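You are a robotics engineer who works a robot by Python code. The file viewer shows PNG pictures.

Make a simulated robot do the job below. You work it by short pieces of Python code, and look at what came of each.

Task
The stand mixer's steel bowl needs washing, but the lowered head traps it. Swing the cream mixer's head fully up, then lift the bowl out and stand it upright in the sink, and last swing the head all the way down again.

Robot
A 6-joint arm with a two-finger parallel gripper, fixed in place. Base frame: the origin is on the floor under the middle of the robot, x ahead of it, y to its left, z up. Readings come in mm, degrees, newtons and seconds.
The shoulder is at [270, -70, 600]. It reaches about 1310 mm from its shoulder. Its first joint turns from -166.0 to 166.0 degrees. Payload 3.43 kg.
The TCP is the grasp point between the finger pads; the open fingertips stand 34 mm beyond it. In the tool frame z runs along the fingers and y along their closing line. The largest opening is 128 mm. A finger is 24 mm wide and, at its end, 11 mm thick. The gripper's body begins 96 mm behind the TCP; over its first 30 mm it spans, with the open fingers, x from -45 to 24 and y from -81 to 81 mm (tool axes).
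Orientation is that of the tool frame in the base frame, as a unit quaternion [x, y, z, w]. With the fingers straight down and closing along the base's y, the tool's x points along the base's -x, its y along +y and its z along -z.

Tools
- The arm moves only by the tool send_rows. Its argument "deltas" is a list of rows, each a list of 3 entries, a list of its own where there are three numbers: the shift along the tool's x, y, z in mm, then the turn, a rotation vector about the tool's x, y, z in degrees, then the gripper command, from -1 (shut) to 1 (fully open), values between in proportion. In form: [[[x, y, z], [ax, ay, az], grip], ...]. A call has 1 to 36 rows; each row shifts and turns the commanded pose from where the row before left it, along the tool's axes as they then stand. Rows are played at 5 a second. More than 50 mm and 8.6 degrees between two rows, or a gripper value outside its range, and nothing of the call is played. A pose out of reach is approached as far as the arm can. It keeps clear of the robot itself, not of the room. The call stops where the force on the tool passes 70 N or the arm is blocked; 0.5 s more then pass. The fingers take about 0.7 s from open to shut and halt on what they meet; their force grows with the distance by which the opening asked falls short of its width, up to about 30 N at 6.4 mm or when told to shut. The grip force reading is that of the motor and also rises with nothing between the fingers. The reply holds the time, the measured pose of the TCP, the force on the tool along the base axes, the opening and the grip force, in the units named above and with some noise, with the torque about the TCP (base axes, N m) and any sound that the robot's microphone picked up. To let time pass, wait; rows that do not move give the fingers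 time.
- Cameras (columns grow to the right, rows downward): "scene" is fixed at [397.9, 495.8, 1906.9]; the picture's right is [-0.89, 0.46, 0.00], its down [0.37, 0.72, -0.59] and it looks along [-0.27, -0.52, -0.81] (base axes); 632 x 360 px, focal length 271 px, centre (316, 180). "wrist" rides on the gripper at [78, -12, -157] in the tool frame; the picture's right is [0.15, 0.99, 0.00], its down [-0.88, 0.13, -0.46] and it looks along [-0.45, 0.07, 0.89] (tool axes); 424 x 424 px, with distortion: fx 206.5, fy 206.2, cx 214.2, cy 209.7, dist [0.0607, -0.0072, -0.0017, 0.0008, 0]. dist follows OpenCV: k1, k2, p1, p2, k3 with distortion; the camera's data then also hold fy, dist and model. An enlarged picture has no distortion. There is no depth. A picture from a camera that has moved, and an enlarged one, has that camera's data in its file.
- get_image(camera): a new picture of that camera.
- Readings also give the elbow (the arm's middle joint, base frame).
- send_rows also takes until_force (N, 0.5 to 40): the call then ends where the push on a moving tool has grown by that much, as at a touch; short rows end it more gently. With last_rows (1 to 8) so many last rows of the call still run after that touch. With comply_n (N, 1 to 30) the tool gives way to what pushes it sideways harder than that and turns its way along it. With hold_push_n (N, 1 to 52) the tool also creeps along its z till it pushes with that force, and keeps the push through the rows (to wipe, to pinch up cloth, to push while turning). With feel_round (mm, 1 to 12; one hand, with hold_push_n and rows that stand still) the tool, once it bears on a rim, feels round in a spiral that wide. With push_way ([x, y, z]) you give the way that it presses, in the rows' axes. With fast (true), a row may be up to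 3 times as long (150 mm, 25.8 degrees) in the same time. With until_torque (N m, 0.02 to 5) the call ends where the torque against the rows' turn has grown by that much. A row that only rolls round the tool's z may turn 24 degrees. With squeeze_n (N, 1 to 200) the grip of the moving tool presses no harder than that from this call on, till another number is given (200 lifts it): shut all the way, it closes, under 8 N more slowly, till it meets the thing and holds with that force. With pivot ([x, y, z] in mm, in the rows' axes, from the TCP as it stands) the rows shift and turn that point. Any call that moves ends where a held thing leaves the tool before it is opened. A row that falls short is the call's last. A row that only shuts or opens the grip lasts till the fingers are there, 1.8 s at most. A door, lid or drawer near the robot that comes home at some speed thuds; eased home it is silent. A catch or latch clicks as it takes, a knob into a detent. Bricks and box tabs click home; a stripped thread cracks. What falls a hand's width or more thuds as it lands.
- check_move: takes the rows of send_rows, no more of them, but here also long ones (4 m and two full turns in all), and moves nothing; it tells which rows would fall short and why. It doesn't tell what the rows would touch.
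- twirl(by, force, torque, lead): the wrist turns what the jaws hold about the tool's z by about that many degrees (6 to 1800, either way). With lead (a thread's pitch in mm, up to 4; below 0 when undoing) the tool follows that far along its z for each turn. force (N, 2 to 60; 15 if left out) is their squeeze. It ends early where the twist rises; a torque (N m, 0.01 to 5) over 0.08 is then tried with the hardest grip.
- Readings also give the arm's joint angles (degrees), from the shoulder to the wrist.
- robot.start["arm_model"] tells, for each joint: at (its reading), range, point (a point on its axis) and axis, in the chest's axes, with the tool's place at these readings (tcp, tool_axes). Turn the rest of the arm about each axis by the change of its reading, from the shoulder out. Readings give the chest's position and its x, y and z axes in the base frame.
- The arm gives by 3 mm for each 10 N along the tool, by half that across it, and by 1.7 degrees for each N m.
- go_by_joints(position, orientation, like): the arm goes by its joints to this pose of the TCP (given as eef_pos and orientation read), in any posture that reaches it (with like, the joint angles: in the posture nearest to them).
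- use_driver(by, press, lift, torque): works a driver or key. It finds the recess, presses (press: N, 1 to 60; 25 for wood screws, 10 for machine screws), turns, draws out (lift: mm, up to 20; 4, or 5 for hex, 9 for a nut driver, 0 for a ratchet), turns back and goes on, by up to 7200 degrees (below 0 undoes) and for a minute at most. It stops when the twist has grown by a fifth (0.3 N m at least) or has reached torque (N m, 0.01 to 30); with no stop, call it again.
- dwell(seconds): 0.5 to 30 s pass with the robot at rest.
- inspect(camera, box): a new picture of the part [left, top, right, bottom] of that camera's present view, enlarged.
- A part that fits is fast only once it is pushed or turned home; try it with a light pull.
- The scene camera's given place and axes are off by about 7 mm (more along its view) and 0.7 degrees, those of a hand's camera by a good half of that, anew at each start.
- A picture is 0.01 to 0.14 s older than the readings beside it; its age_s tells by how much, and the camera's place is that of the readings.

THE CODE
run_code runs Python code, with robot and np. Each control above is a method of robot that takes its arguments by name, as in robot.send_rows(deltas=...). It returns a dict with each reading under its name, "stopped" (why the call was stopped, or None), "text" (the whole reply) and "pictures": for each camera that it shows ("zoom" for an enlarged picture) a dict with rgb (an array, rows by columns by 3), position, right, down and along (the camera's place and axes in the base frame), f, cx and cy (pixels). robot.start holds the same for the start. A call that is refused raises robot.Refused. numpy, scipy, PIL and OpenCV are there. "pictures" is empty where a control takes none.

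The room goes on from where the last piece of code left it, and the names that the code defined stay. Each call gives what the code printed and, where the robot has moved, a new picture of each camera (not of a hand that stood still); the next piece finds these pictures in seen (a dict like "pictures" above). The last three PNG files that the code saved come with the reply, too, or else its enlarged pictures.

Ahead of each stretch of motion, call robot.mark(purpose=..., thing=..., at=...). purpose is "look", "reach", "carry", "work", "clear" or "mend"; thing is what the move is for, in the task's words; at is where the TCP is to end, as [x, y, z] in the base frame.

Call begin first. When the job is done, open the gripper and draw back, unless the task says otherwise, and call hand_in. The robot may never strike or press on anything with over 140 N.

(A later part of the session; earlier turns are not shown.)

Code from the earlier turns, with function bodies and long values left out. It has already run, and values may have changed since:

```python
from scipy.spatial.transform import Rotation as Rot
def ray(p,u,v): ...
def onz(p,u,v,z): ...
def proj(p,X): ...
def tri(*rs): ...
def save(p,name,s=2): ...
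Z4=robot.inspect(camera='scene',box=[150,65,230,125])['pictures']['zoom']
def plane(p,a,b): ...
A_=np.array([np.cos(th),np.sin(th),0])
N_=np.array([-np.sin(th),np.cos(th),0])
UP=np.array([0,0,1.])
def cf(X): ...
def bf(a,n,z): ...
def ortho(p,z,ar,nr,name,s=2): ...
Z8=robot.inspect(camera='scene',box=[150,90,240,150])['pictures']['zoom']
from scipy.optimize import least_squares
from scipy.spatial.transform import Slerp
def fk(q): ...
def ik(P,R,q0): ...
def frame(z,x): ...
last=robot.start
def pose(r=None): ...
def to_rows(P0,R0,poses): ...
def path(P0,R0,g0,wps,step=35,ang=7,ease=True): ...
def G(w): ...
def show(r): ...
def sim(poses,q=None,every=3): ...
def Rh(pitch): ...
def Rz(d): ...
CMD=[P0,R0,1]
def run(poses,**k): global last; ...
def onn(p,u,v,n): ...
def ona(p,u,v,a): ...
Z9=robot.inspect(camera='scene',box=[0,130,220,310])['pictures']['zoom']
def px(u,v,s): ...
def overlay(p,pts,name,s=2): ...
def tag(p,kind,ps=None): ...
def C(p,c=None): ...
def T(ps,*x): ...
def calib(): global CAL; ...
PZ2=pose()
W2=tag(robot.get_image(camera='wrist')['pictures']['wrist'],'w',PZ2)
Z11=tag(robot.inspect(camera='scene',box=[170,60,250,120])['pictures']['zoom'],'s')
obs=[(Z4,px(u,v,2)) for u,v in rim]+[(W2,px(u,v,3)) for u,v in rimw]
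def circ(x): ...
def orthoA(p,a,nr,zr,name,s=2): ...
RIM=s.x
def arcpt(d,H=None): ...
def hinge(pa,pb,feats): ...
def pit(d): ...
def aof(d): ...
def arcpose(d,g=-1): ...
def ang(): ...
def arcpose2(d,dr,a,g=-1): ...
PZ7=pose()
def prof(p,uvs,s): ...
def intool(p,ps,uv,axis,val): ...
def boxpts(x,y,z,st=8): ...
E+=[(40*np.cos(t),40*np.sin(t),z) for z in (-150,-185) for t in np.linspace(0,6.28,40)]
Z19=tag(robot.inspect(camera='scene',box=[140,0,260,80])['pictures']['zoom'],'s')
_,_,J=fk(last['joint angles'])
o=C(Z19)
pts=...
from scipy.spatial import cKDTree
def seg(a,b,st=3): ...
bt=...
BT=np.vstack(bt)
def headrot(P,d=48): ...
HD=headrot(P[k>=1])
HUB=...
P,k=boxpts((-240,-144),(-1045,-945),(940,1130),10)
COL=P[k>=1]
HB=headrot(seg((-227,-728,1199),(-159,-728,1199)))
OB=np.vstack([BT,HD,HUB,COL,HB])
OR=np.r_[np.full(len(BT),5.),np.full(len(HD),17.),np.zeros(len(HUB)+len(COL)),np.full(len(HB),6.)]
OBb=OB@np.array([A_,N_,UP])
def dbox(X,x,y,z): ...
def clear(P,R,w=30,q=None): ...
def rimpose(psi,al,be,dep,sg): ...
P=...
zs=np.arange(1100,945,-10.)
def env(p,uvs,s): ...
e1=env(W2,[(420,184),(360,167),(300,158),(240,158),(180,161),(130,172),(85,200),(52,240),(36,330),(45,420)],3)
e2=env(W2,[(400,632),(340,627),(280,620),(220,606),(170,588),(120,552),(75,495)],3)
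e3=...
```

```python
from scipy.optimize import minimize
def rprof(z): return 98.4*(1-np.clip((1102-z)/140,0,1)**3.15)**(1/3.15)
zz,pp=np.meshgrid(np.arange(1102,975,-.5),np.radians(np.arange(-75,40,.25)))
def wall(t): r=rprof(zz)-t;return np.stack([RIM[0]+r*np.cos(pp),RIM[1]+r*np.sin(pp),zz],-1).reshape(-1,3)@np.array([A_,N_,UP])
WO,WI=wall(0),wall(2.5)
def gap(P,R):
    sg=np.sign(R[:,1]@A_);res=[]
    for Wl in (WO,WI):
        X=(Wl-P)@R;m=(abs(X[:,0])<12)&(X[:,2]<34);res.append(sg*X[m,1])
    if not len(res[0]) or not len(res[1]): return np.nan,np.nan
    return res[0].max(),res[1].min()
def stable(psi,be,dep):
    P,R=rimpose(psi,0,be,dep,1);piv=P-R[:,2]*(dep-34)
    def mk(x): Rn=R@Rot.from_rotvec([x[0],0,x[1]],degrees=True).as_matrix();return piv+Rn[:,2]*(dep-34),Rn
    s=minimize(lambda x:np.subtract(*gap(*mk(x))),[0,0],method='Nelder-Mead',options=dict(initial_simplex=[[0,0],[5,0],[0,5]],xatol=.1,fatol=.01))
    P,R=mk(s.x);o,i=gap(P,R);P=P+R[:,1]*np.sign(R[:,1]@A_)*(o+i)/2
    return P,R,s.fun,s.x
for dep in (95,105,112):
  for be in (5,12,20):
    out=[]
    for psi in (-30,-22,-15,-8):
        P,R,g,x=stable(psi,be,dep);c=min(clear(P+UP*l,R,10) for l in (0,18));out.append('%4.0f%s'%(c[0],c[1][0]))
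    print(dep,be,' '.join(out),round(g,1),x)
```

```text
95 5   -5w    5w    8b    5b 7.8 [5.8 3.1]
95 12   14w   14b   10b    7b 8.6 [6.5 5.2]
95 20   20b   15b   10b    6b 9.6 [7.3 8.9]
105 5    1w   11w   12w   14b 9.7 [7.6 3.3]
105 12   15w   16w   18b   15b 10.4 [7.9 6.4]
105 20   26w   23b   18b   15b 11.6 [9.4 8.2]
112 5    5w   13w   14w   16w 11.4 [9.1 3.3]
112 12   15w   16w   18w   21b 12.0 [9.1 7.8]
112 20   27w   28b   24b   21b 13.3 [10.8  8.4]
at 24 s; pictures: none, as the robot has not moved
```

```python
PG,RG_,g,x=stable(-26,17,105);print(cf(PG),g,x,[cf(RG_[:,i])*10 for i in range(3)])
SG=np.sign(RG_[:,1]@A_);print(SG)
tt2=np.radians(np.arange(0,360,1.5));BW=np.array([bf(RIM[0]+(rprof(z)-1.2)*np.cos(t),RIM[1]+(rprof(z)-1.2)*np.sin(t),z) for z in np.arange(1102,962,-2.5) for t in tt2])
def bclear(P,R,w,B=None):
    X=((BW if B is None else B)-P)@R
    f=lambda s:min(dbox(X*[1,s,1],(-12,12),(w/2,w/2+17),(-96,34)))
    return round(f(-SG),1),round(f(SG),1),round(min(dbox(X,(-24,24),(-65,65),(-144,-96)).min(),dbox(X,(-46,0),(-25,25),(-150,-96)).min()),1)
def off(back,out,tilt):
    R=RG_@Rot.from_rotvec([SG*tilt,0,0],degrees=True).as_matrix();return PG-RG_[:,2]*back+SG*RG_[:,1]*out,R
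P7,R7=pose();WB=64
out1=path(P7,R7,G(19),[(P7-R7[:,2]*55,R7,G(30))],step=20)
Pa,Ra=off(135,26,8)
sl=Slerp([0,1],Rot.from_matrix([R7,Ra]))
out2=path(*out1[-1],[(bf(-120,-770,1375),sl(.25).as_matrix(),G(45)),(bf(-55,-800,1270),sl(.68).as_matrix(),G(WB)),(Pa,Ra,G(WB))])
out3=path(Pa,Ra,G(WB),[(*off(65,20,6),G(WB)),(*off(20,10,3),G(52)),(PG,RG_,G(40))],step=16)
q=last['joint angles']
for P,R,g in out1+out2+out3:
    q,e=ik(P,R,q);w=(g+1)*64;print(cf(P),q,round(e,1),clear(P,R,w,q),bclear(P,R,w))
```

```text
[-121.8 -877.4 1034.2] 11.099410638897625 [8.5 8.7] [array([ 5.5,  7.8, -3. ]), array([ 8., -6., -1.]), array([-2.5, -1.9, -9.5])]
1.0
[-192.7 -849.5 1411.3] [88.5  5.4  0.  54.3 53.5 57.4 45.7] 0.0 (np.float64(-6.0), 'fing') (np.float64(279.6), np.float64(315.4), np.float64(260.9))
[-192.8 -837.2 1413.3] [89.4  4.6  0.  55.1 54.3 58.1 45.2] 0.0 (np.float64(1.5), 'fing') (np.float64(282.2), np.float64(320.0), np.float64(262.4))
[-192.9 -819.7 1416.1] [90.9  3.4  0.  56.1 55.4 59.2 44.5] 0.0 (np.float64(19.2), 'fing') (np.float64(286.7), np.float64(327.2), np.float64(265.5))
[-192.9 -807.5 1418.1] [92.   2.6  0.  56.7 56.2 60.1 44. ] 0.0 (np.float64(31.7), 'fing') (np.float64(290.1), np.float64(332.5), np.float64(268.2))
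[-193.  -801.3 1419.1] [92.6  2.2  0.  57.  56.6 60.5 43.8] 0.0 (np.float64(37.9), 'fing') (np.float64(291.7), np.float64(335.2), np.float64(269.8))
[-185.  -796.8 1415.6] [92.3  1.8  0.  56.8 54.9 62.2 43.6] 0.0 (np.float64(41.5), 'fing') (np.float64(285.7), np.float64(330.7), np.float64(270.2))
[-169.6 -788.3 1408.1] [91.7  1.1  0.  56.4 51.7 65.5 43.3] 0.0 (np.float64(47.2), 'fing') (np.float64(271.4), np.float64(319.1), np.float64(271.1))
[-148.9 -778.1 1396.7] [90.3  0.4  0.  55.7 47.  70.  42.6] 0.0 (np.float64(51.1), 'fing') (np.float64(251.4), np.float64(301.9), np.float64(272.8))
[-130.9 -771.6 1384.5] [88.4  0.2  0.  54.6 42.1 74.2 41.8] 0.0 (np.float64(57.7), 'fing') (np.float64(233.2), np.float64(285.2), np.float64(273.9))
[-116.2 -770.1 1371.3] [86.   0.5  0.  53.  36.9 78.2 40.9] 0.0 (np.float64(56.2), 'fing') (np.float64(216.3), np.float64(268.4), np.float64(273.3))
[-102.3 -771.6 1357.3] [83.1  1.1  0.  51.5 31.5 81.9 40.1] 0.0 (np.float64(56.6), 'fing') (np.float64(200.5), np.float64(251.2), np.float64(271.2))
[ -88.6 -774.8 1342.4] [79.7  1.9  0.  50.1 25.9 85.4 39.2] 0.0 (np.float64(62.3), 'fing') (np.float64(185.2), np.float64(234.0), np.float64(268.0))
[ -76.2 -779.4 1326.7] [76.2  2.8  0.  48.9 20.3 88.7 38.1] 0.0 (np.float64(62.3), 'fing') (np.float64(170.3), np.float64(216.7), np.float64(263.6))
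[ -65.8 -785.  1310.1] [72.8  3.8  0.  48.  14.7 91.8 36.7] 0.0 (np.float64(57.3), 'fing') (np.float64(155.6), np.float64(199.3), np.float64(257.6))
[ -58.5 -791.5 1292.6] [69.6  5.1  0.  47.3  9.4 94.8 34.9] 0.0 (np.float64(52.3), 'fing') (np.float64(140.6), np.float64(181.2), np.float64(249.9))
[ -55.1 -798.4 1274.1] [66.9  6.4  0.  46.9  4.3 97.4 32.6] 0.0 (np.float64(46.4), 'fing') (np.float64(125.0), np.float64(161.8), np.float64(240.1))
[ -55.1 -806.8 1254.5] [64.6  7.8  0.  46.8 -0.6 99.7 30. ] 0.0 (np.float64(40.9), 'fing') (np.float64(108.7), np.float64(140.1), np.float64(227.9))
[ -55.6 -818.4 1233.2] [ 62.3   9.4   0.   47.1  -5.6 101.4  27.3] 0.0 (np.float64(40.3), 'fing') (np.float64(91.1), np.float64(117.9), np.float64(213.2))
[ -57.3 -832.8 1210.4] [ 60.2  11.2   0.   47.5 -10.5 102.8  24.7] 0.0 (np.float64(42.2), 'fing') (np.float64(72.8), np.float64(95.9), np.float64(196.4))
[ -60.7 -849.2 1186.3] [ 58.3  13.2   0.   48.1 -15.3 103.7  21.9] 0.0 (np.float64(46.2), 'fing') (np.float64(52.7), np.float64(75.5), np.float64(177.8))
[ -64.4 -861.5 1168.8] [ 57.2  14.7   0.   48.6 -18.6 104.2  19.9] 0.0 (np.float64(49.4), 'body') (np.float64(37.6), np.float64(63.9), np.float64(163.3))
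[ -66.8 -867.8 1159.8] [ 56.8  15.5   0.   48.8 -20.3 104.4  18.9] 0.0 (np.float64(45.7), 'body') (np.float64(30.0), np.float64(59.6), np.float64(155.6))
[ -68.2 -868.7 1154.7] [ 56.9  15.2   0.   49.9 -20.  103.5  19.1] 0.0 (np.float64(42.7), 'body') (np.float64(24.8), np.float64(57.4), np.float64(150.2))
[ -71.2 -870.6 1144.6] [ 57.3  14.7   0.   51.9 -19.5 101.9  19.4] 0.0 (np.float64(37.9), 'body') (np.float64(14.8), np.float64(54.0), np.float64(139.4))
[ -75.9 -872.9 1130.2] [ 57.8  14.1   0.   54.7 -18.9  99.6  19.7] 0.0 (np.float64(35.1), 'body') (np.float64(6.5), np.float64(51.2), np.float64(123.9))
[ -80.9 -874.9 1116. ] [ 58.4  13.6   0.   57.2 -18.3  97.3  19.9] 0.0 (np.float64(34.7), 'body') (np.float64(6.0), np.float64(48.6), np.float64(108.5))
[ -86.3 -876.5 1101.8] [ 59.   13.1   0.   59.7 -17.6  95.2  20. ] 0.0 (np.float64(33.8), 'body') (np.float64(6.1), np.float64(45.8), np.float64(93.2))
[ -91.9 -877.7 1087.8] [ 59.7  12.6   0.   62.  -16.8  92.9  20. ] 0.0 (np.float64(31.7), 'body') (np.float64(6.1), np.float64(42.3), np.float64(77.7))
[ -97.9 -878.8 1073.7] [ 60.5  12.1   0.   64.3 -15.7  90.6  19.7] 0.0 (np.float64(30.4), 'body') (np.float64(5.9), np.float64(38.2), np.float64(62.1))
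[-104.5 -879.5 1059.9] [ 61.5  11.7   0.   66.4 -14.5  88.4  19.3] 0.0 (np.float64(32.8), 'body') (np.float64(7.0), np.float64(34.0), np.float64(46.7))
[-112.1 -879.4 1046.9] [ 62.7  11.3   0.   68.5 -12.9  86.1  18.4] 0.0 (np.float64(36.5), 'body') (np.float64(9.5), np.float64(27.5), np.float64(31.9))
[-118.5 -878.1 1038.4] [ 63.8  10.9   0.   69.9 -11.3  84.3  17.5] 0.0 (np.float64(27.6), 'wrist') (np.float64(12.7), np.float64(19.9), np.float64(22.1))
[-121.8 -877.4 1034.2] [ 64.4  10.8   0.   70.6 -10.5  83.5  16.9] 0.0 (np.float64(21.1), 'wrist') (np.float64(14.2), np.float64(15.7), np.float64(17.4))
at 24 s; pictures: none, as the robot has not moved
```

```python
robot.mark(purpose='clear',thing="mixer's head",at=out1[-1][0].tolist())
r=run([(P7,R7,G(19))]+out1);PZ8=pose()
Z20=tag(robot.inspect(camera='scene',box=[105,25,221,105])['pictures']['zoom'],'s');save(Z20,'a.png')
```

```text
stop None t 26.3 cf [-192.9 -800.4 1420. ] F [-0.7 -0.6 -0.2] M [-0.0, 0.01, 0.02] w 28.7 0.1 q [92.6, 2.1, 0.0, 56.1, 55.5, 61.0, 44.5]
at 26 s; pictures: scene, wrist, a.png
```

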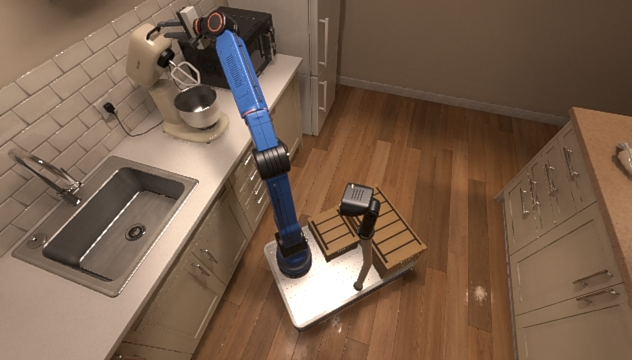

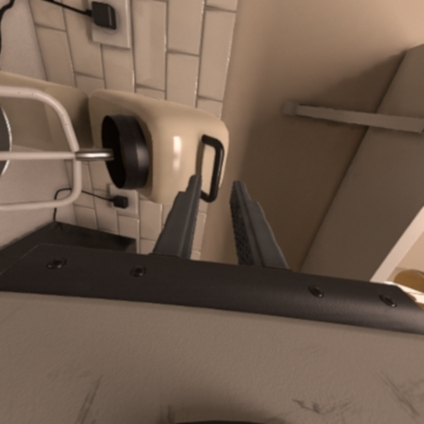

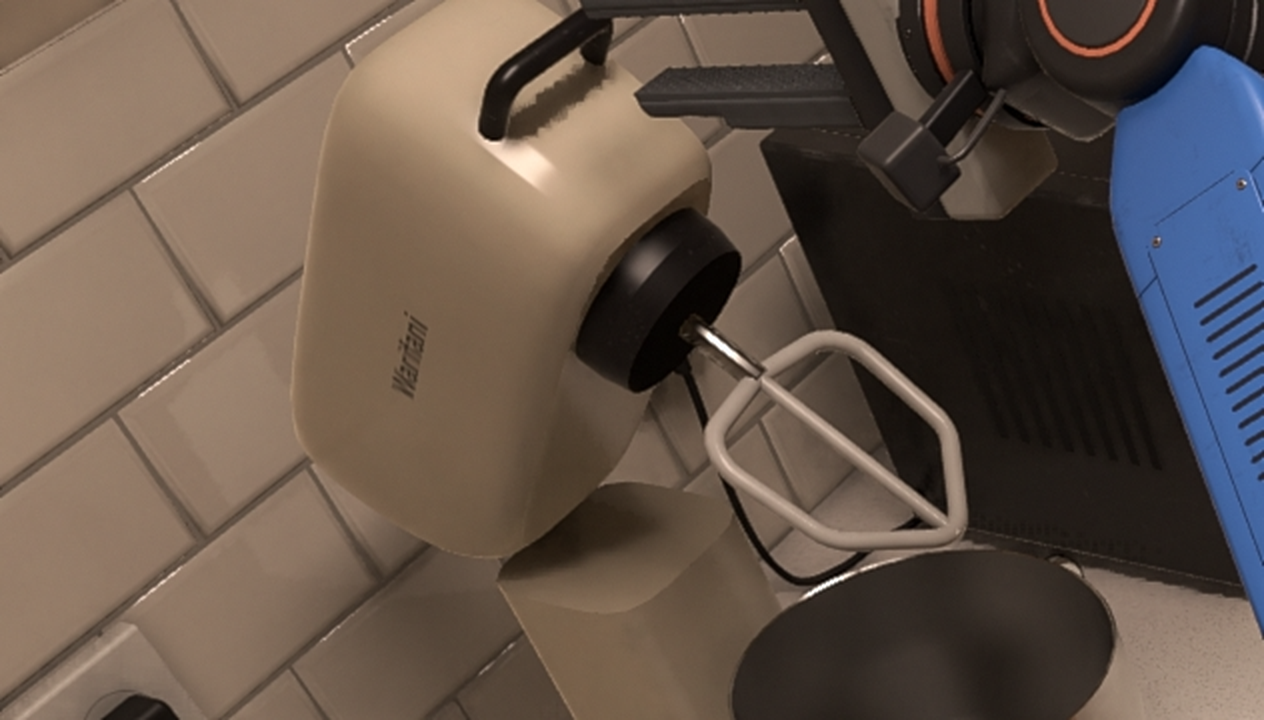

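```python
W8=tag(seen['wrist'],'w',PZ8)
for a,b in [((763,375),(77,155)),((712,440),(58,101)),((830,338),(70,201))]:
    X,e=tri(ray(C(Z20),*px(*a,2)),ray(C(W8),*b));print(cf(X),e)
Pa,Ra=off(135,24,8)
out2=path(*CMD,[(bf(-120,-770,1375),sl(.25).as_matrix(),G(45)),(bf(-55,-800,1270),sl(.68).as_matrix(),G(WB)),(Pa,Ra,G(WB))])
robot.mark(purpose='reach',thing="steel bowl",at=PG.tolist())
r=run(out2);PZ9=pose()
W9=tag(robot.get_image(camera='wrist')['pictures']['wrist'],'w',PZ9)
rimpts=[bf(RIM[0]+98.4*np.cos(t),RIM[1]+98.4*np.sin(t),RIM[2]) for t in np.linspace(0,6.28,80)]
overlay(C(W9),rimpts+list(OBb[:len(BT):3]),'a.png',3)
Z21=tag(robot.inspect(camera='scene',box=[115,45,235,145])['pictures']['zoom'],'s');save(Z21,'b.png')
```

```text
[-190.7 -842.4 1264.2] [1.6, 1.6]
[-142.1 -837.2 1260. ] [1.1, 1.1]
[-247.3 -846.  1248.3] [2.9, 2.9]
stop None t 30.0 cf [ -72.3 -866.4 1160.2] F [-0.9 -0.2 -0.2] M [0.0, 0.0, 0.0] w 63.9 0.1 q [57.0, 15.2, 0.0, 48.6, -20.8, 104.8, 18.8]
at 30 s; pictures: scene, wrist, a.png, b.png
```

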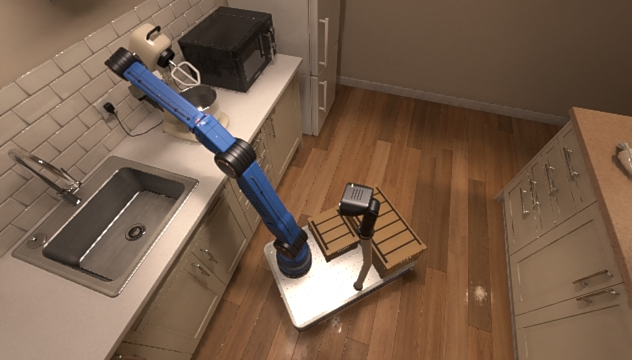

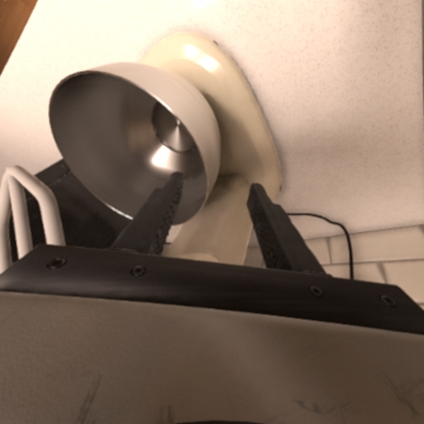

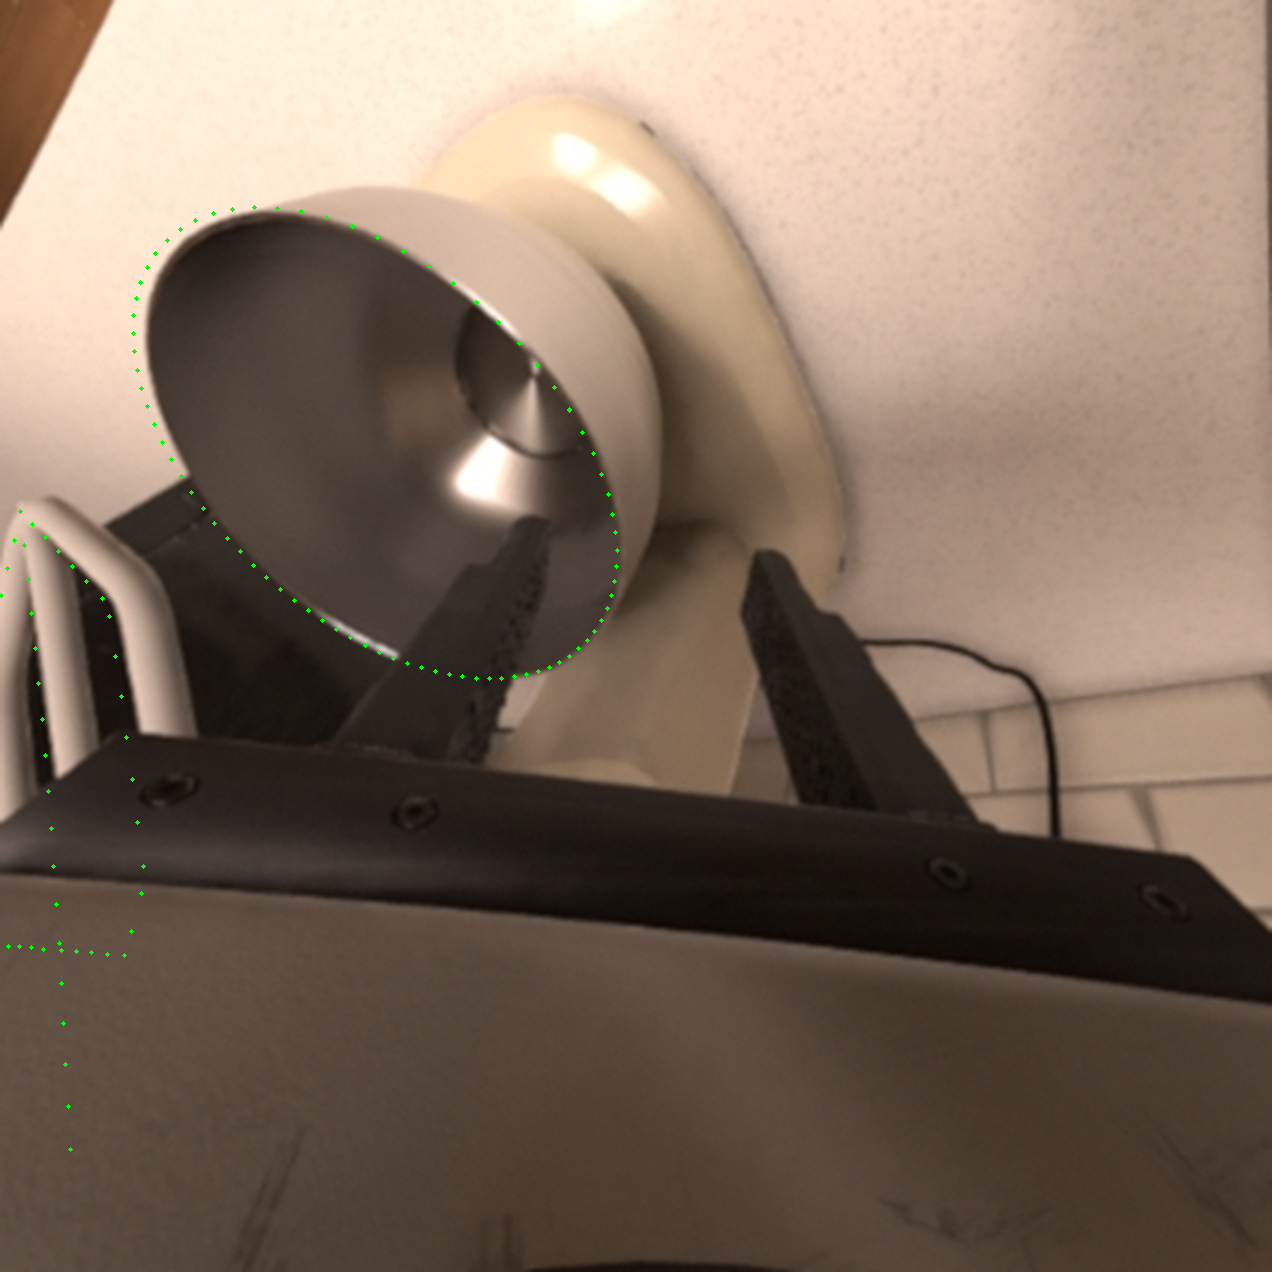

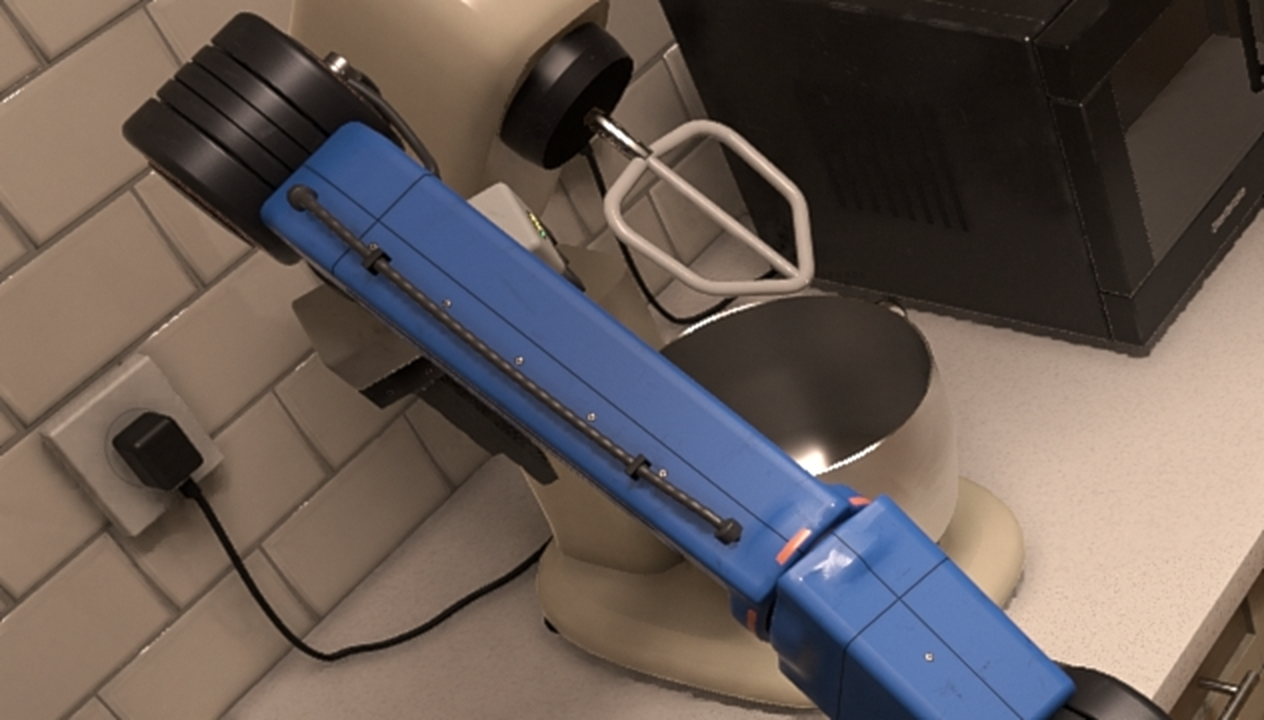

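```python
rim9=[(147,335),(165,262),(215,220),(285,211),(380,240),(470,295),(550,375),(603,470),(619,555),(598,635),(540,671),(390,655),(300,597),(215,510),(165,420)]
rs=[ray(C(p),*uv) for p,uv in obs+[(W9,px(u,v,3)) for u,v in rim9]]
s=least_squares(lambda x:[np.linalg.norm(np.cross(c-o,d),axis=1).min() for c in [circ(x)] for o,d in rs],RIM);print('rim',s.x,s.fun);RIM2=s.x
for a,b in [((825,538),(140,585)),((953,533),(35,515))]:
    X,e=tri(ray(C(Z20),*px(*a,2)),ray(C(W9),*px(*b,3)));print(cf(X),e)
o,d=ray(C(W9),*px(168,735,3));o=cf(o);d=cf(d);nn=np.array([0,np.cos(np.radians(48)),np.sin(np.radians(48))]);print(o+d*((np.array([-192,-842,1263])-o)@nn)/(d@nn))
o,d=ray(C(W9),*px(535,372,3));print('inner bottom',tri((o,d),(bf(*RIM2[:3]),UP)))
print(env(W9,[(300,200),(370,186),(450,195),(530,222),(600,275),(645,345),(661,430),(657,510),(640,565)],3))
```

```text
rim [-191.9 -822.6 1100.4   98.2] [0.8 0.2 0.2 0.3 0.4 0.3 0.7 1.4 1.2 1.6 1.3 0.3 1.7 1.7 1.8 1.2 0.3 0.2
 0.7 1.2 1.2 1.7 0.7 0.4 0.8 0.3 0.5 0.8 0.3 0.2 1.3 0.1 0.2 1.9 2.  2.1]
[-140.8 -793.3 1213.7] [2.7, 2.7]
[-194.2 -768.1 1189.9] [0.4, 0.4]
[-120.8 -814.  1237.8]
inner bottom (array([ 439.7, -721.2,  950.7]), [0.0, 0.0])
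[100.7  98.5  97.   96.3  96.4  96.5  95.4  93.1  90.7  88.6  85.5  82.1
  78.6  74.3  70.   65.6]
at 30 s; pictures: none, as the robot has not moved
```

```python
bt=[seg((-192,-878,1292),(-192,-767,1190))]
for sg in (1,-1):
    L=[(-192,-845,1264),(-192+sg*46,-845,1262),(-192+sg*59,-832,1250),(-192+sg*53,-793,1213),(-192,-767,1190)]
    bt+=[seg(L[i],L[i+1]) for i in range(4)]
BT=np.vstack(bt);OB=np.vstack([BT,HD,HUB,COL,HB]);OR=np.r_[np.full(len(BT),5.),np.full(len(HD),17.),np.zeros(len(HUB)+len(COL)),np.full(len(HB),6.)];OBb=OB@np.array([A_,N_,UP])
for psi,be,dep in [(-26,17,105),(-26,20,105),(-26,20,108),(-29,21,108),(-23,19,108)]:
    P,R,g,x=stable(psi,be,dep);print(psi,be,dep,[clear(P+UP*l,R,12) for l in (0,15,25)],bclear(P,R,30),g,x)
```

```text
-26 17 105 [(np.float64(13.3), 'wrist'), (np.float64(18.8), 'wrist'), (np.float64(14.2), 'body')] (np.float64(9.8), np.float64(10.7), np.float64(17.4)) 11.099410638897625 [8.5 8.7]
-26 20 105 [(np.float64(19.0), 'wrist'), (np.float64(22.4), 'body'), (np.float64(14.7), 'body')] (np.float64(9.4), np.float64(10.4), np.float64(15.9)) 11.602070322662575 [9.4 8.2]
-26 20 108 [(np.float64(18.6), 'wrist'), (np.float64(22.8), 'wrist'), (np.float64(17.0), 'body')] (np.float64(9.2), np.float64(10.1), np.float64(13.1)) 12.267488403324128 [9.9 9. ]
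-29 21 108 [(np.float64(18.6), 'wrist'), (np.float64(22.6), 'wrist'), (np.float64(19.1), 'body')] (np.float64(8.9), np.float64(10.0), np.float64(12.5)) 12.357718682805569 [9.8 9.9]
-23 19 108 [(np.float64(16.9), 'wrist'), (np.float64(21.4), 'wrist'), (np.float64(14.8), 'body')] (np.float64(9.2), np.float64(10.2), np.float64(13.5)) 12.059838186262033 [9.4 9.9]
at 30 s; pictures: none, as the robot has not moved
```

```python
PG,RG_,g,x=stable(-27,20,106);dR=bf(*(RIM2[:3]-RIM[:3]));PG=PG+dR;BW=BW+dR
out3=path(*CMD,[(*off(65,17,5.5),G(WB)),(*off(20,8,2.5),G(52)),(PG,RG_,G(38))],step=14)
q=last['joint angles'];mn=99
for P,R,g in out3:
    q,e=ik(P,R,q);w=(g+1)*64;c=clear(P,R,w,q);b=bclear(P,R,w);mn=min(mn,c[0],*b);print(cf(P),float(c[0]),c[1],np.array(b))
assert mn>6
robot.mark(purpose='reach',thing="steel bowl",at=PG.tolist())
r=run(out3,until_force=6);PZ10=pose()
W10=tag(robot.get_image(camera='wrist')['pictures']['wrist'],'w',PZ10)
rimpts=[bf(RIM2[0]+98.2*np.cos(t),RIM2[1]+98.2*np.sin(t),RIM2[2]) for t in np.linspace(0,6.28,80)]
overlay(C(W10),rimpts,'a.png',3)
Z22=tag(robot.inspect(camera='scene',box=[115,45,235,145])['pictures']['zoom'],'s');save(Z22,'b.png')
```

```text
[ -69.8 -867.6 1155.9] 34.8 body [ 27.4  55.6 152.1]
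[ -72.6 -869.6 1147.7] 29.3 body [ 19.4  52.2 143. ]
[ -76.8 -872.3 1135.9] 24.6 body [ 10.4  48.8 129.9]
[ -81.2 -874.6 1124.3] 24.1 body [  8.9  46.8 116.8]
[ -85.8 -876.8 1112.6] 24.0 body [  8.5  44.7 103.7]
[ -90.5 -878.6 1101. ] 23.6 body [ 8.4 42.6 90.6]
[ -95.4 -880.2 1089.5] 22.5 body [ 8.3 40.2 77.6]
[-100.4 -881.7 1077.9] 21.0 body [ 7.9 37.1 64.6]
[-105.7 -883.  1066.3] 23.1 body [ 8.2 34.2 51.8]
[-111.4 -883.8 1055.1] 28.0 body [ 9.3 30.6 39.3]
[-117.8 -883.7 1044.1] 30.3 wrist [10.7 24.  27.1]
[-122.7 -883.3 1036.7] 20.4 wrist [12.2 17.7 18.8]
[-125.3 -883.  1033.1] 15.5 wrist [12.9 14.3 14.8]
stop None t 36.1 cf [-130.2 -880.2 1033.6] F [-0.4 -0.4 -0.7] M [-0.05, 0.01, 0.01] w 37.7 0.0 q [64.4, 9.8, 0.0, 71.9, -12.2, 80.7, 21.8]
at 36 s; pictures: scene, wrist, a.png, b.png
```

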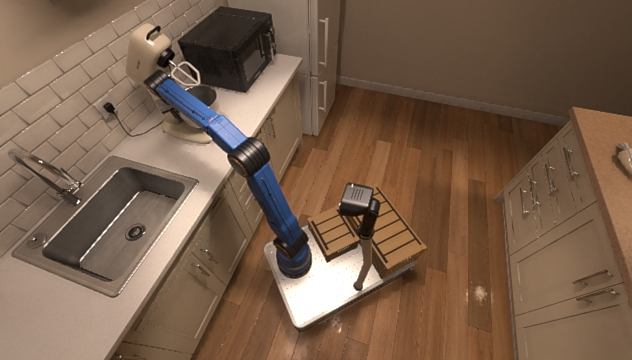

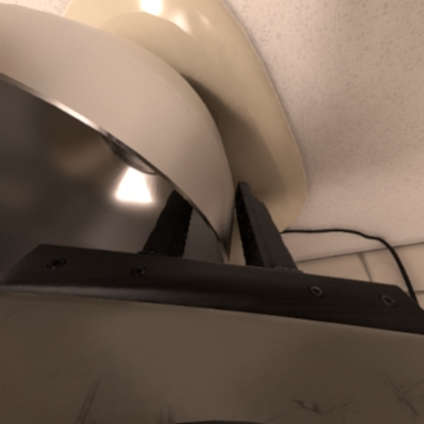

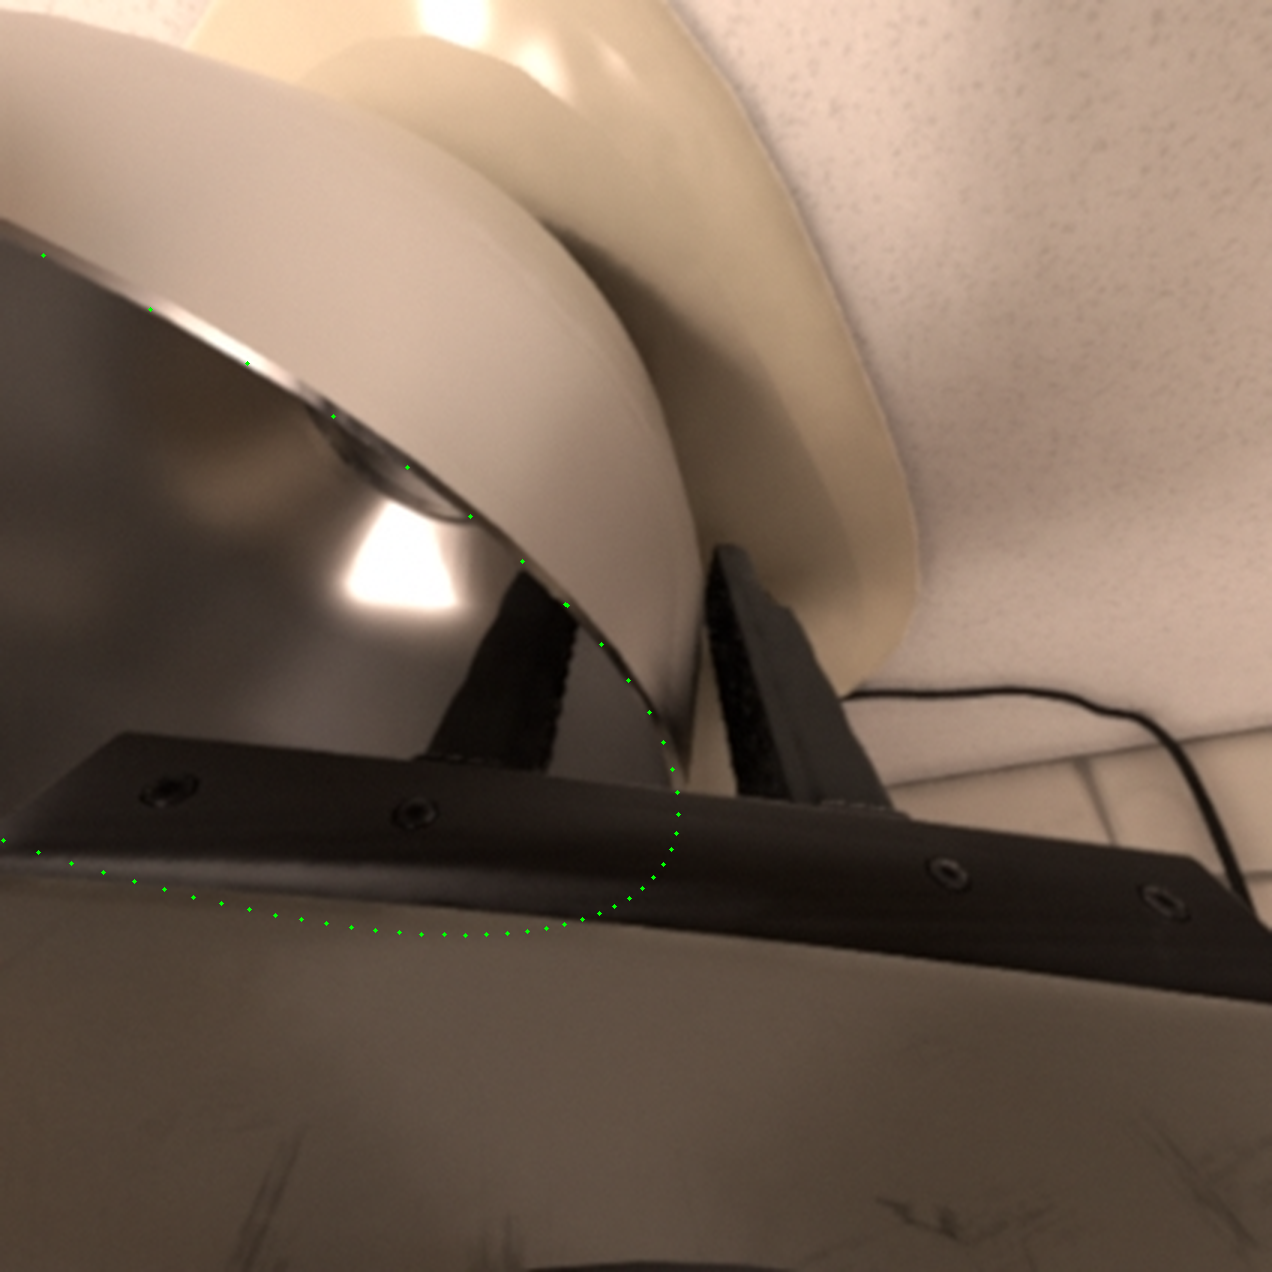

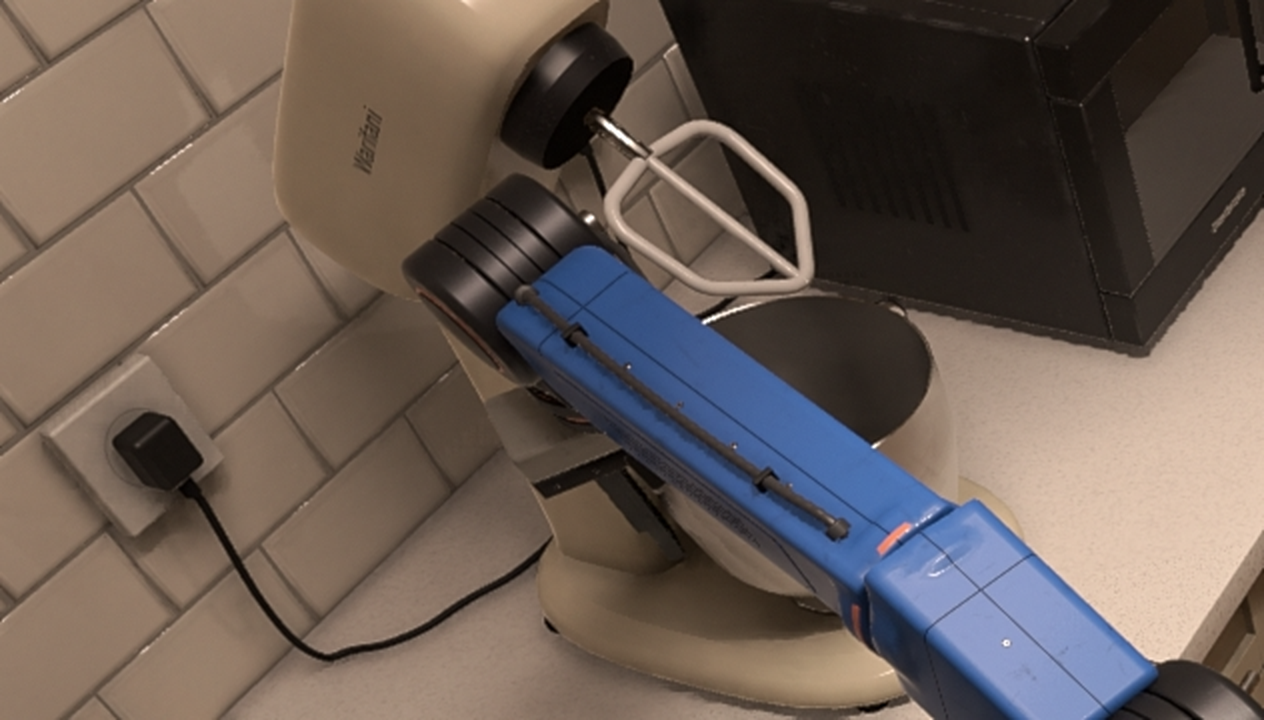

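```python
P,R=pose();print(Rot.from_matrix(R.T@RG_).as_rotvec(degrees=True),gap(P-dR,R))
CMD[0],CMD[1]=P,R
Pt=PG+RG_[:,1]*0.5
r=run([(Pt,RG_,G(32)),(Pt,RG_,G(22)),(Pt,RG_,-1),(Pt,RG_,-1)]);PZ11=pose()
W11=tag(robot.get_image(camera='wrist')['pictures']['wrist'],'w',PZ11)
overlay(C(W11),rimpts,'a.png',2)
Z23=tag(robot.inspect(camera='scene',box=[115,45,235,145])['pictures']['zoom'],'s');overlay(C(Z23),rimpts,'b.png')
```

```text
[-0.7  0.3 -0.6] (np.float64(11.290943042428934), np.float64(-1.075185237239651))
stop None t 37.6 cf [-125.7 -882.3 1034.1] F [-0.1 -1.6  1.5] M [0.39, 0.1, 0.04] w 14.4 29.7 q [63.9, 10.1, 0.0, 71.3, -12.0, 81.5, 21.1]
   mean force: [0.16, -0.12, 1.97]
at 38 s; pictures: scene, wrist, a.png, b.png
```

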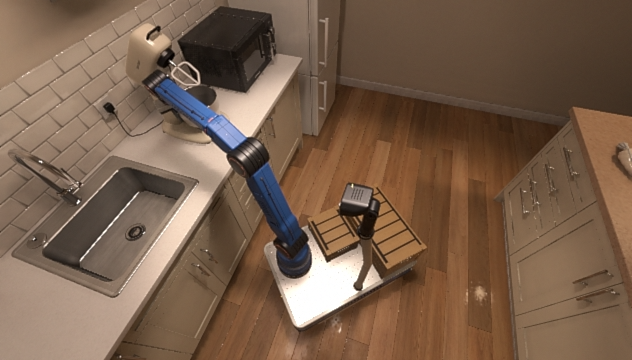

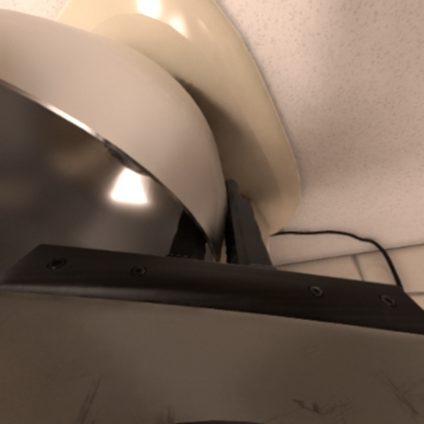

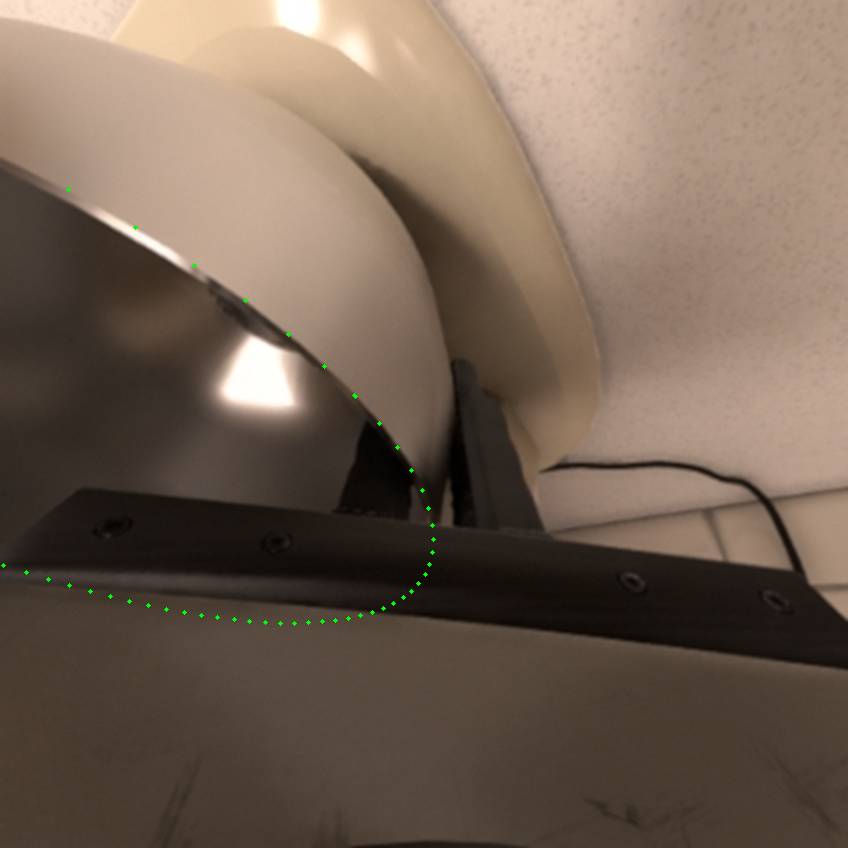

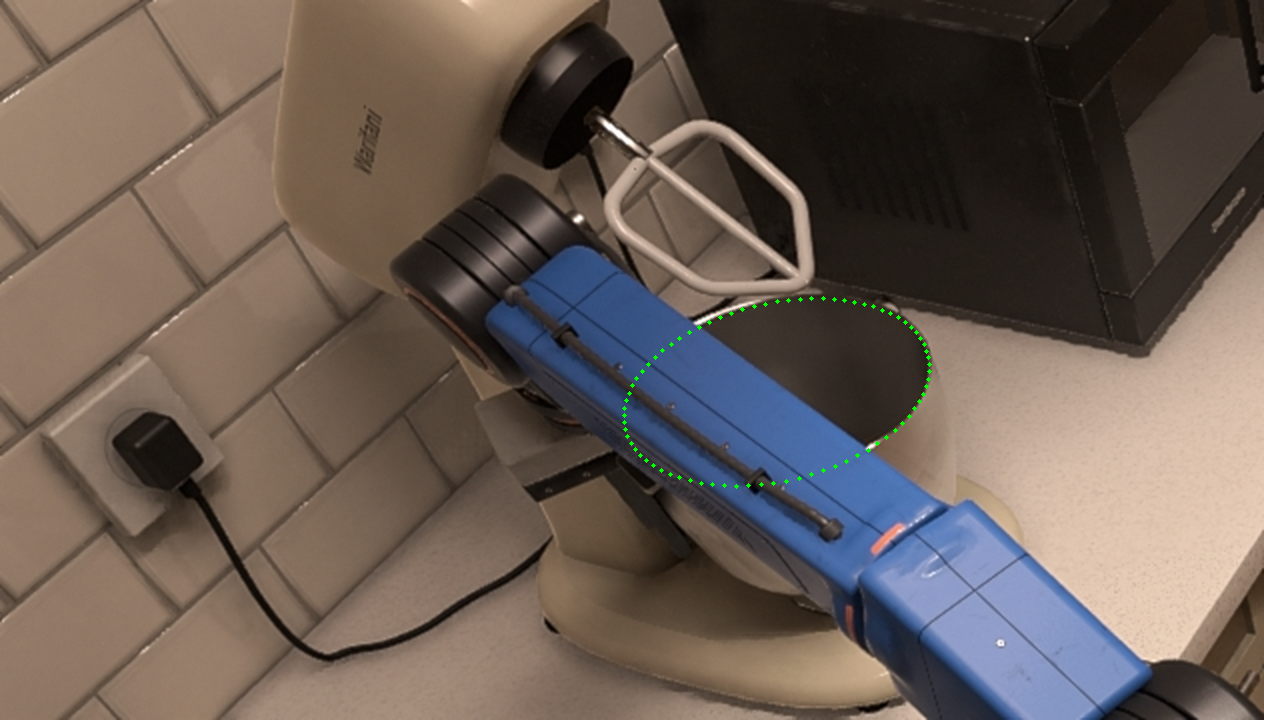

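```python
robot.mark(purpose='carry',thing="steel bowl",at=bf(375,-830,838).tolist())
r=run(path(*CMD,[(Pt+bf(0,0,14),RG_,-1),(Pt+bf(4,0,26),RG_,-1)],step=6),until_force=18);PZ12=pose()
W12=tag(robot.get_image(camera='wrist')['pictures']['wrist'],'w',PZ12)
rimT=[PZ11[1].T@(x-PZ11[0]) for x in rimpts]
overlay(C(W12),[T(PZ12,*x) for x in rimT],'a.png',2)
Z24=tag(robot.inspect(camera='scene',box=[150,80,240,145])['pictures']['zoom'],'s');overlay(C(Z24),[T(PZ12,*x) for x in rimT],'b.png')
```

```text
stop None t 39.5 cf [-120.  -883.4 1058.5] F [ 0.3  0.5 -5.4] M [-0.41, -0.34, 0.01] w 11.9 29.5 q [63.8, 10.4, 0.0, 68.0, -11.1, 83.8, 21.0]
at 40 s; pictures: scene, wrist, a.png, b.png
```

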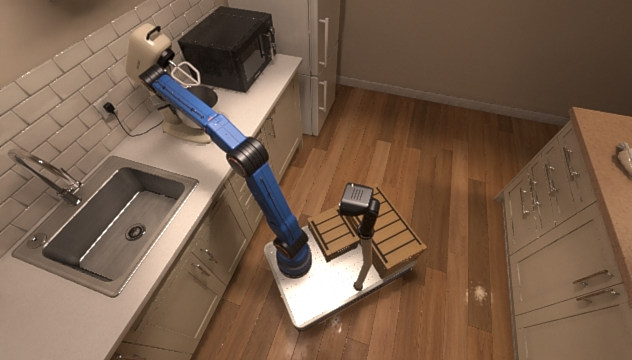

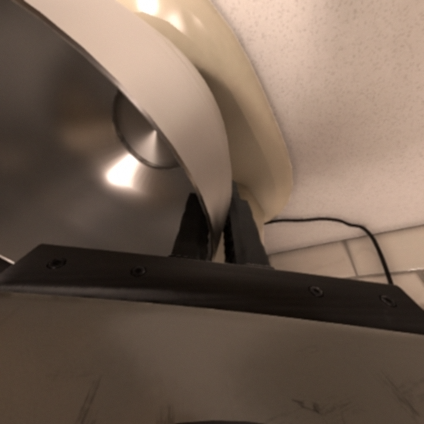

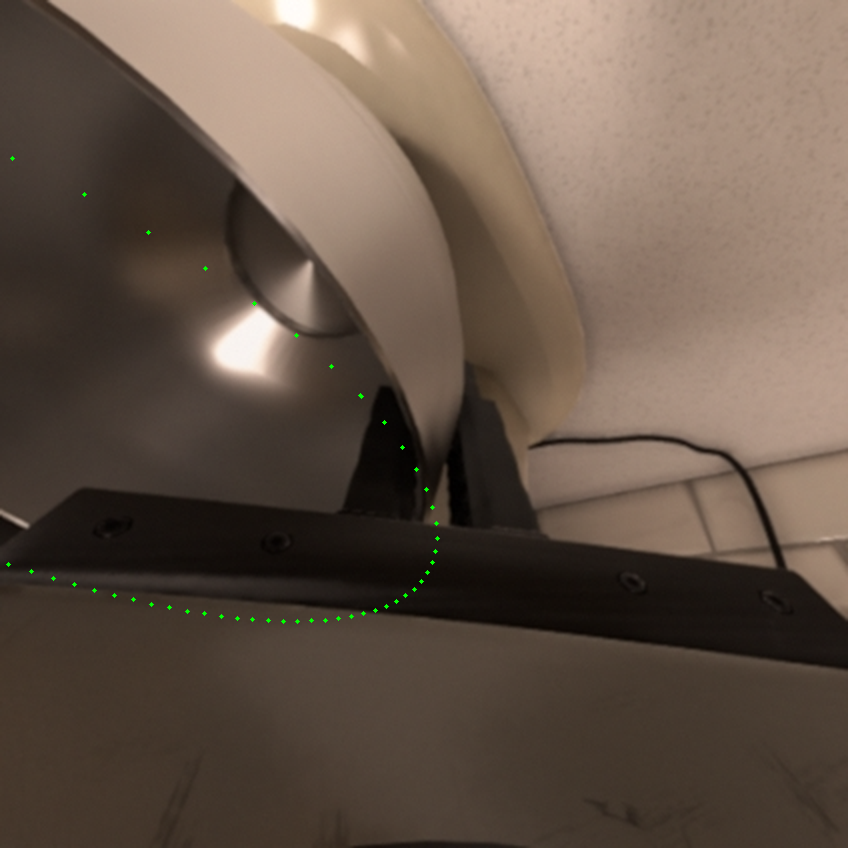

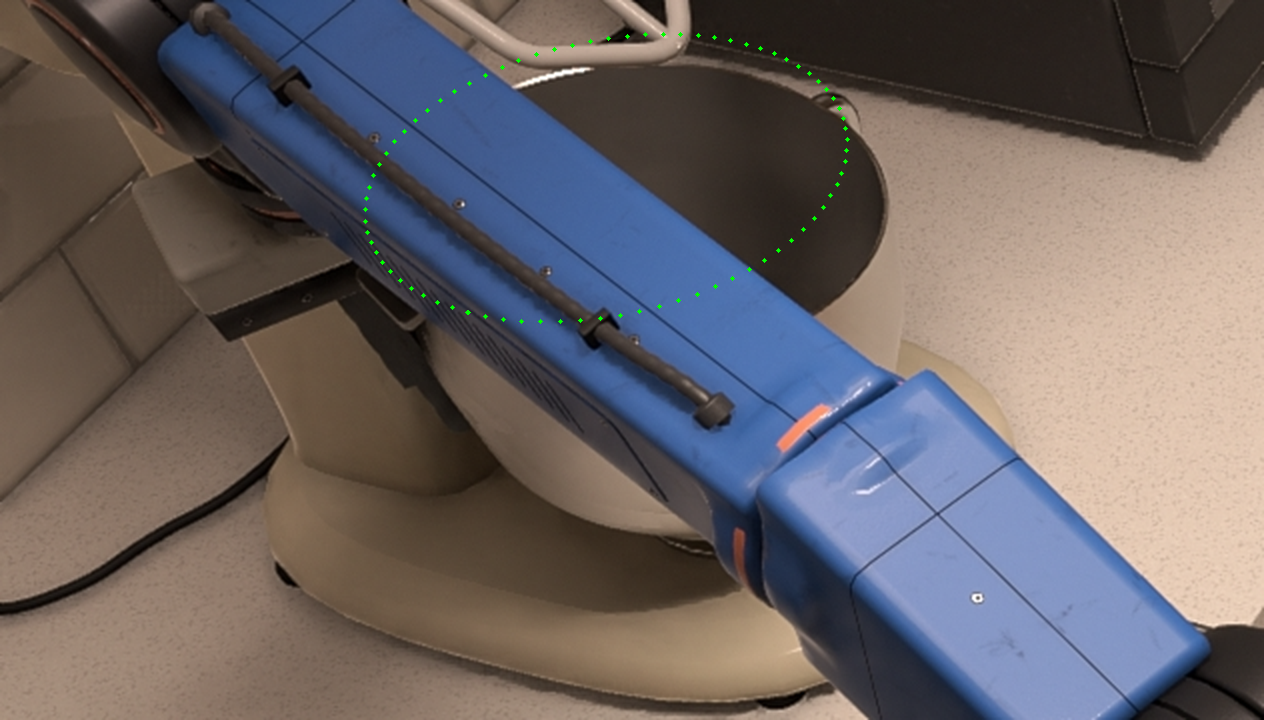

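```python
def fitbowl(rimobs,botobs,x0):
    rs=[ray(C(p),*uv) for p,uv in rimobs];bs=[ray(C(p),*uv) for p,uv in botobs]
    def geo(x):
        n=bf(x[3]/57.3,x[4]/57.3,1);n/=np.linalg.norm(n);return bf(*x[:3]),n
    def f(x):
        c,n=geo(x);r=[]
        for o,d in rs:
            X=o+d*((c-o)@n)/(d@n);v=X-c;e=v/np.linalg.norm(v);t=np.cross(n,e);m=np.cross(d,t);m/=np.linalg.norm(m)
            r.append((np.linalg.norm(v)-98.2)*abs(e@m))
        for o,d in bs: r+=list(np.cross(c-n*149.7-o,d))
        return r
    s=least_squares(f,x0);c,n=geo(s.x);print('centre',cf(c),'tilt a,n',s.x[3:],'res',s.fun);return c,n
c,n=fitbowl([(W12,px(u,v,2)) for u,v in [(38,2),(150,88),(250,190),(330,280),(390,380),(424,480),(12,517)]]+[(Z24,px(u,v,2)) for u,v in [(520,86),(580,71),(700,67),(800,93),(865,145),(887,210),(868,268),(825,310)]],[(W12,px(311,261,2))],[-190,-810,1110,0,10])
u=np.cross(n,A_);u/=np.linalg.norm(u);v=np.cross(n,u)
foot=np.array([cf(c-n*156+48*(u*np.cos(t)+v*np.sin(t))) for t in np.linspace(0,6.28,24)]);print(foot.mean(0),foot[foot[:,2].argmin()])
print(clear(*PZ12,12))
Z25=tag(robot.inspect(camera='scene',box=[180,112,225,140])['pictures']['zoom'],'s');save(Z25,'b.png')
```

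```text
centre [-184.4 -809.6 1107.8] tilt a,n [-1.2  8.7] res [ 0.9  0.5 -0.8 -0.4 -0.6  1.1 -0.6  0.5 -0.3 -0.6  0.3 -0.   0.1  0.3
 -0.3 -0.6  0.5 -0.1]
[-181.3 -831.1  953.3] [-181.3 -785.6  946.4]
(np.float64(19.2), 'body')
at 40 s; pictures: b.png
```

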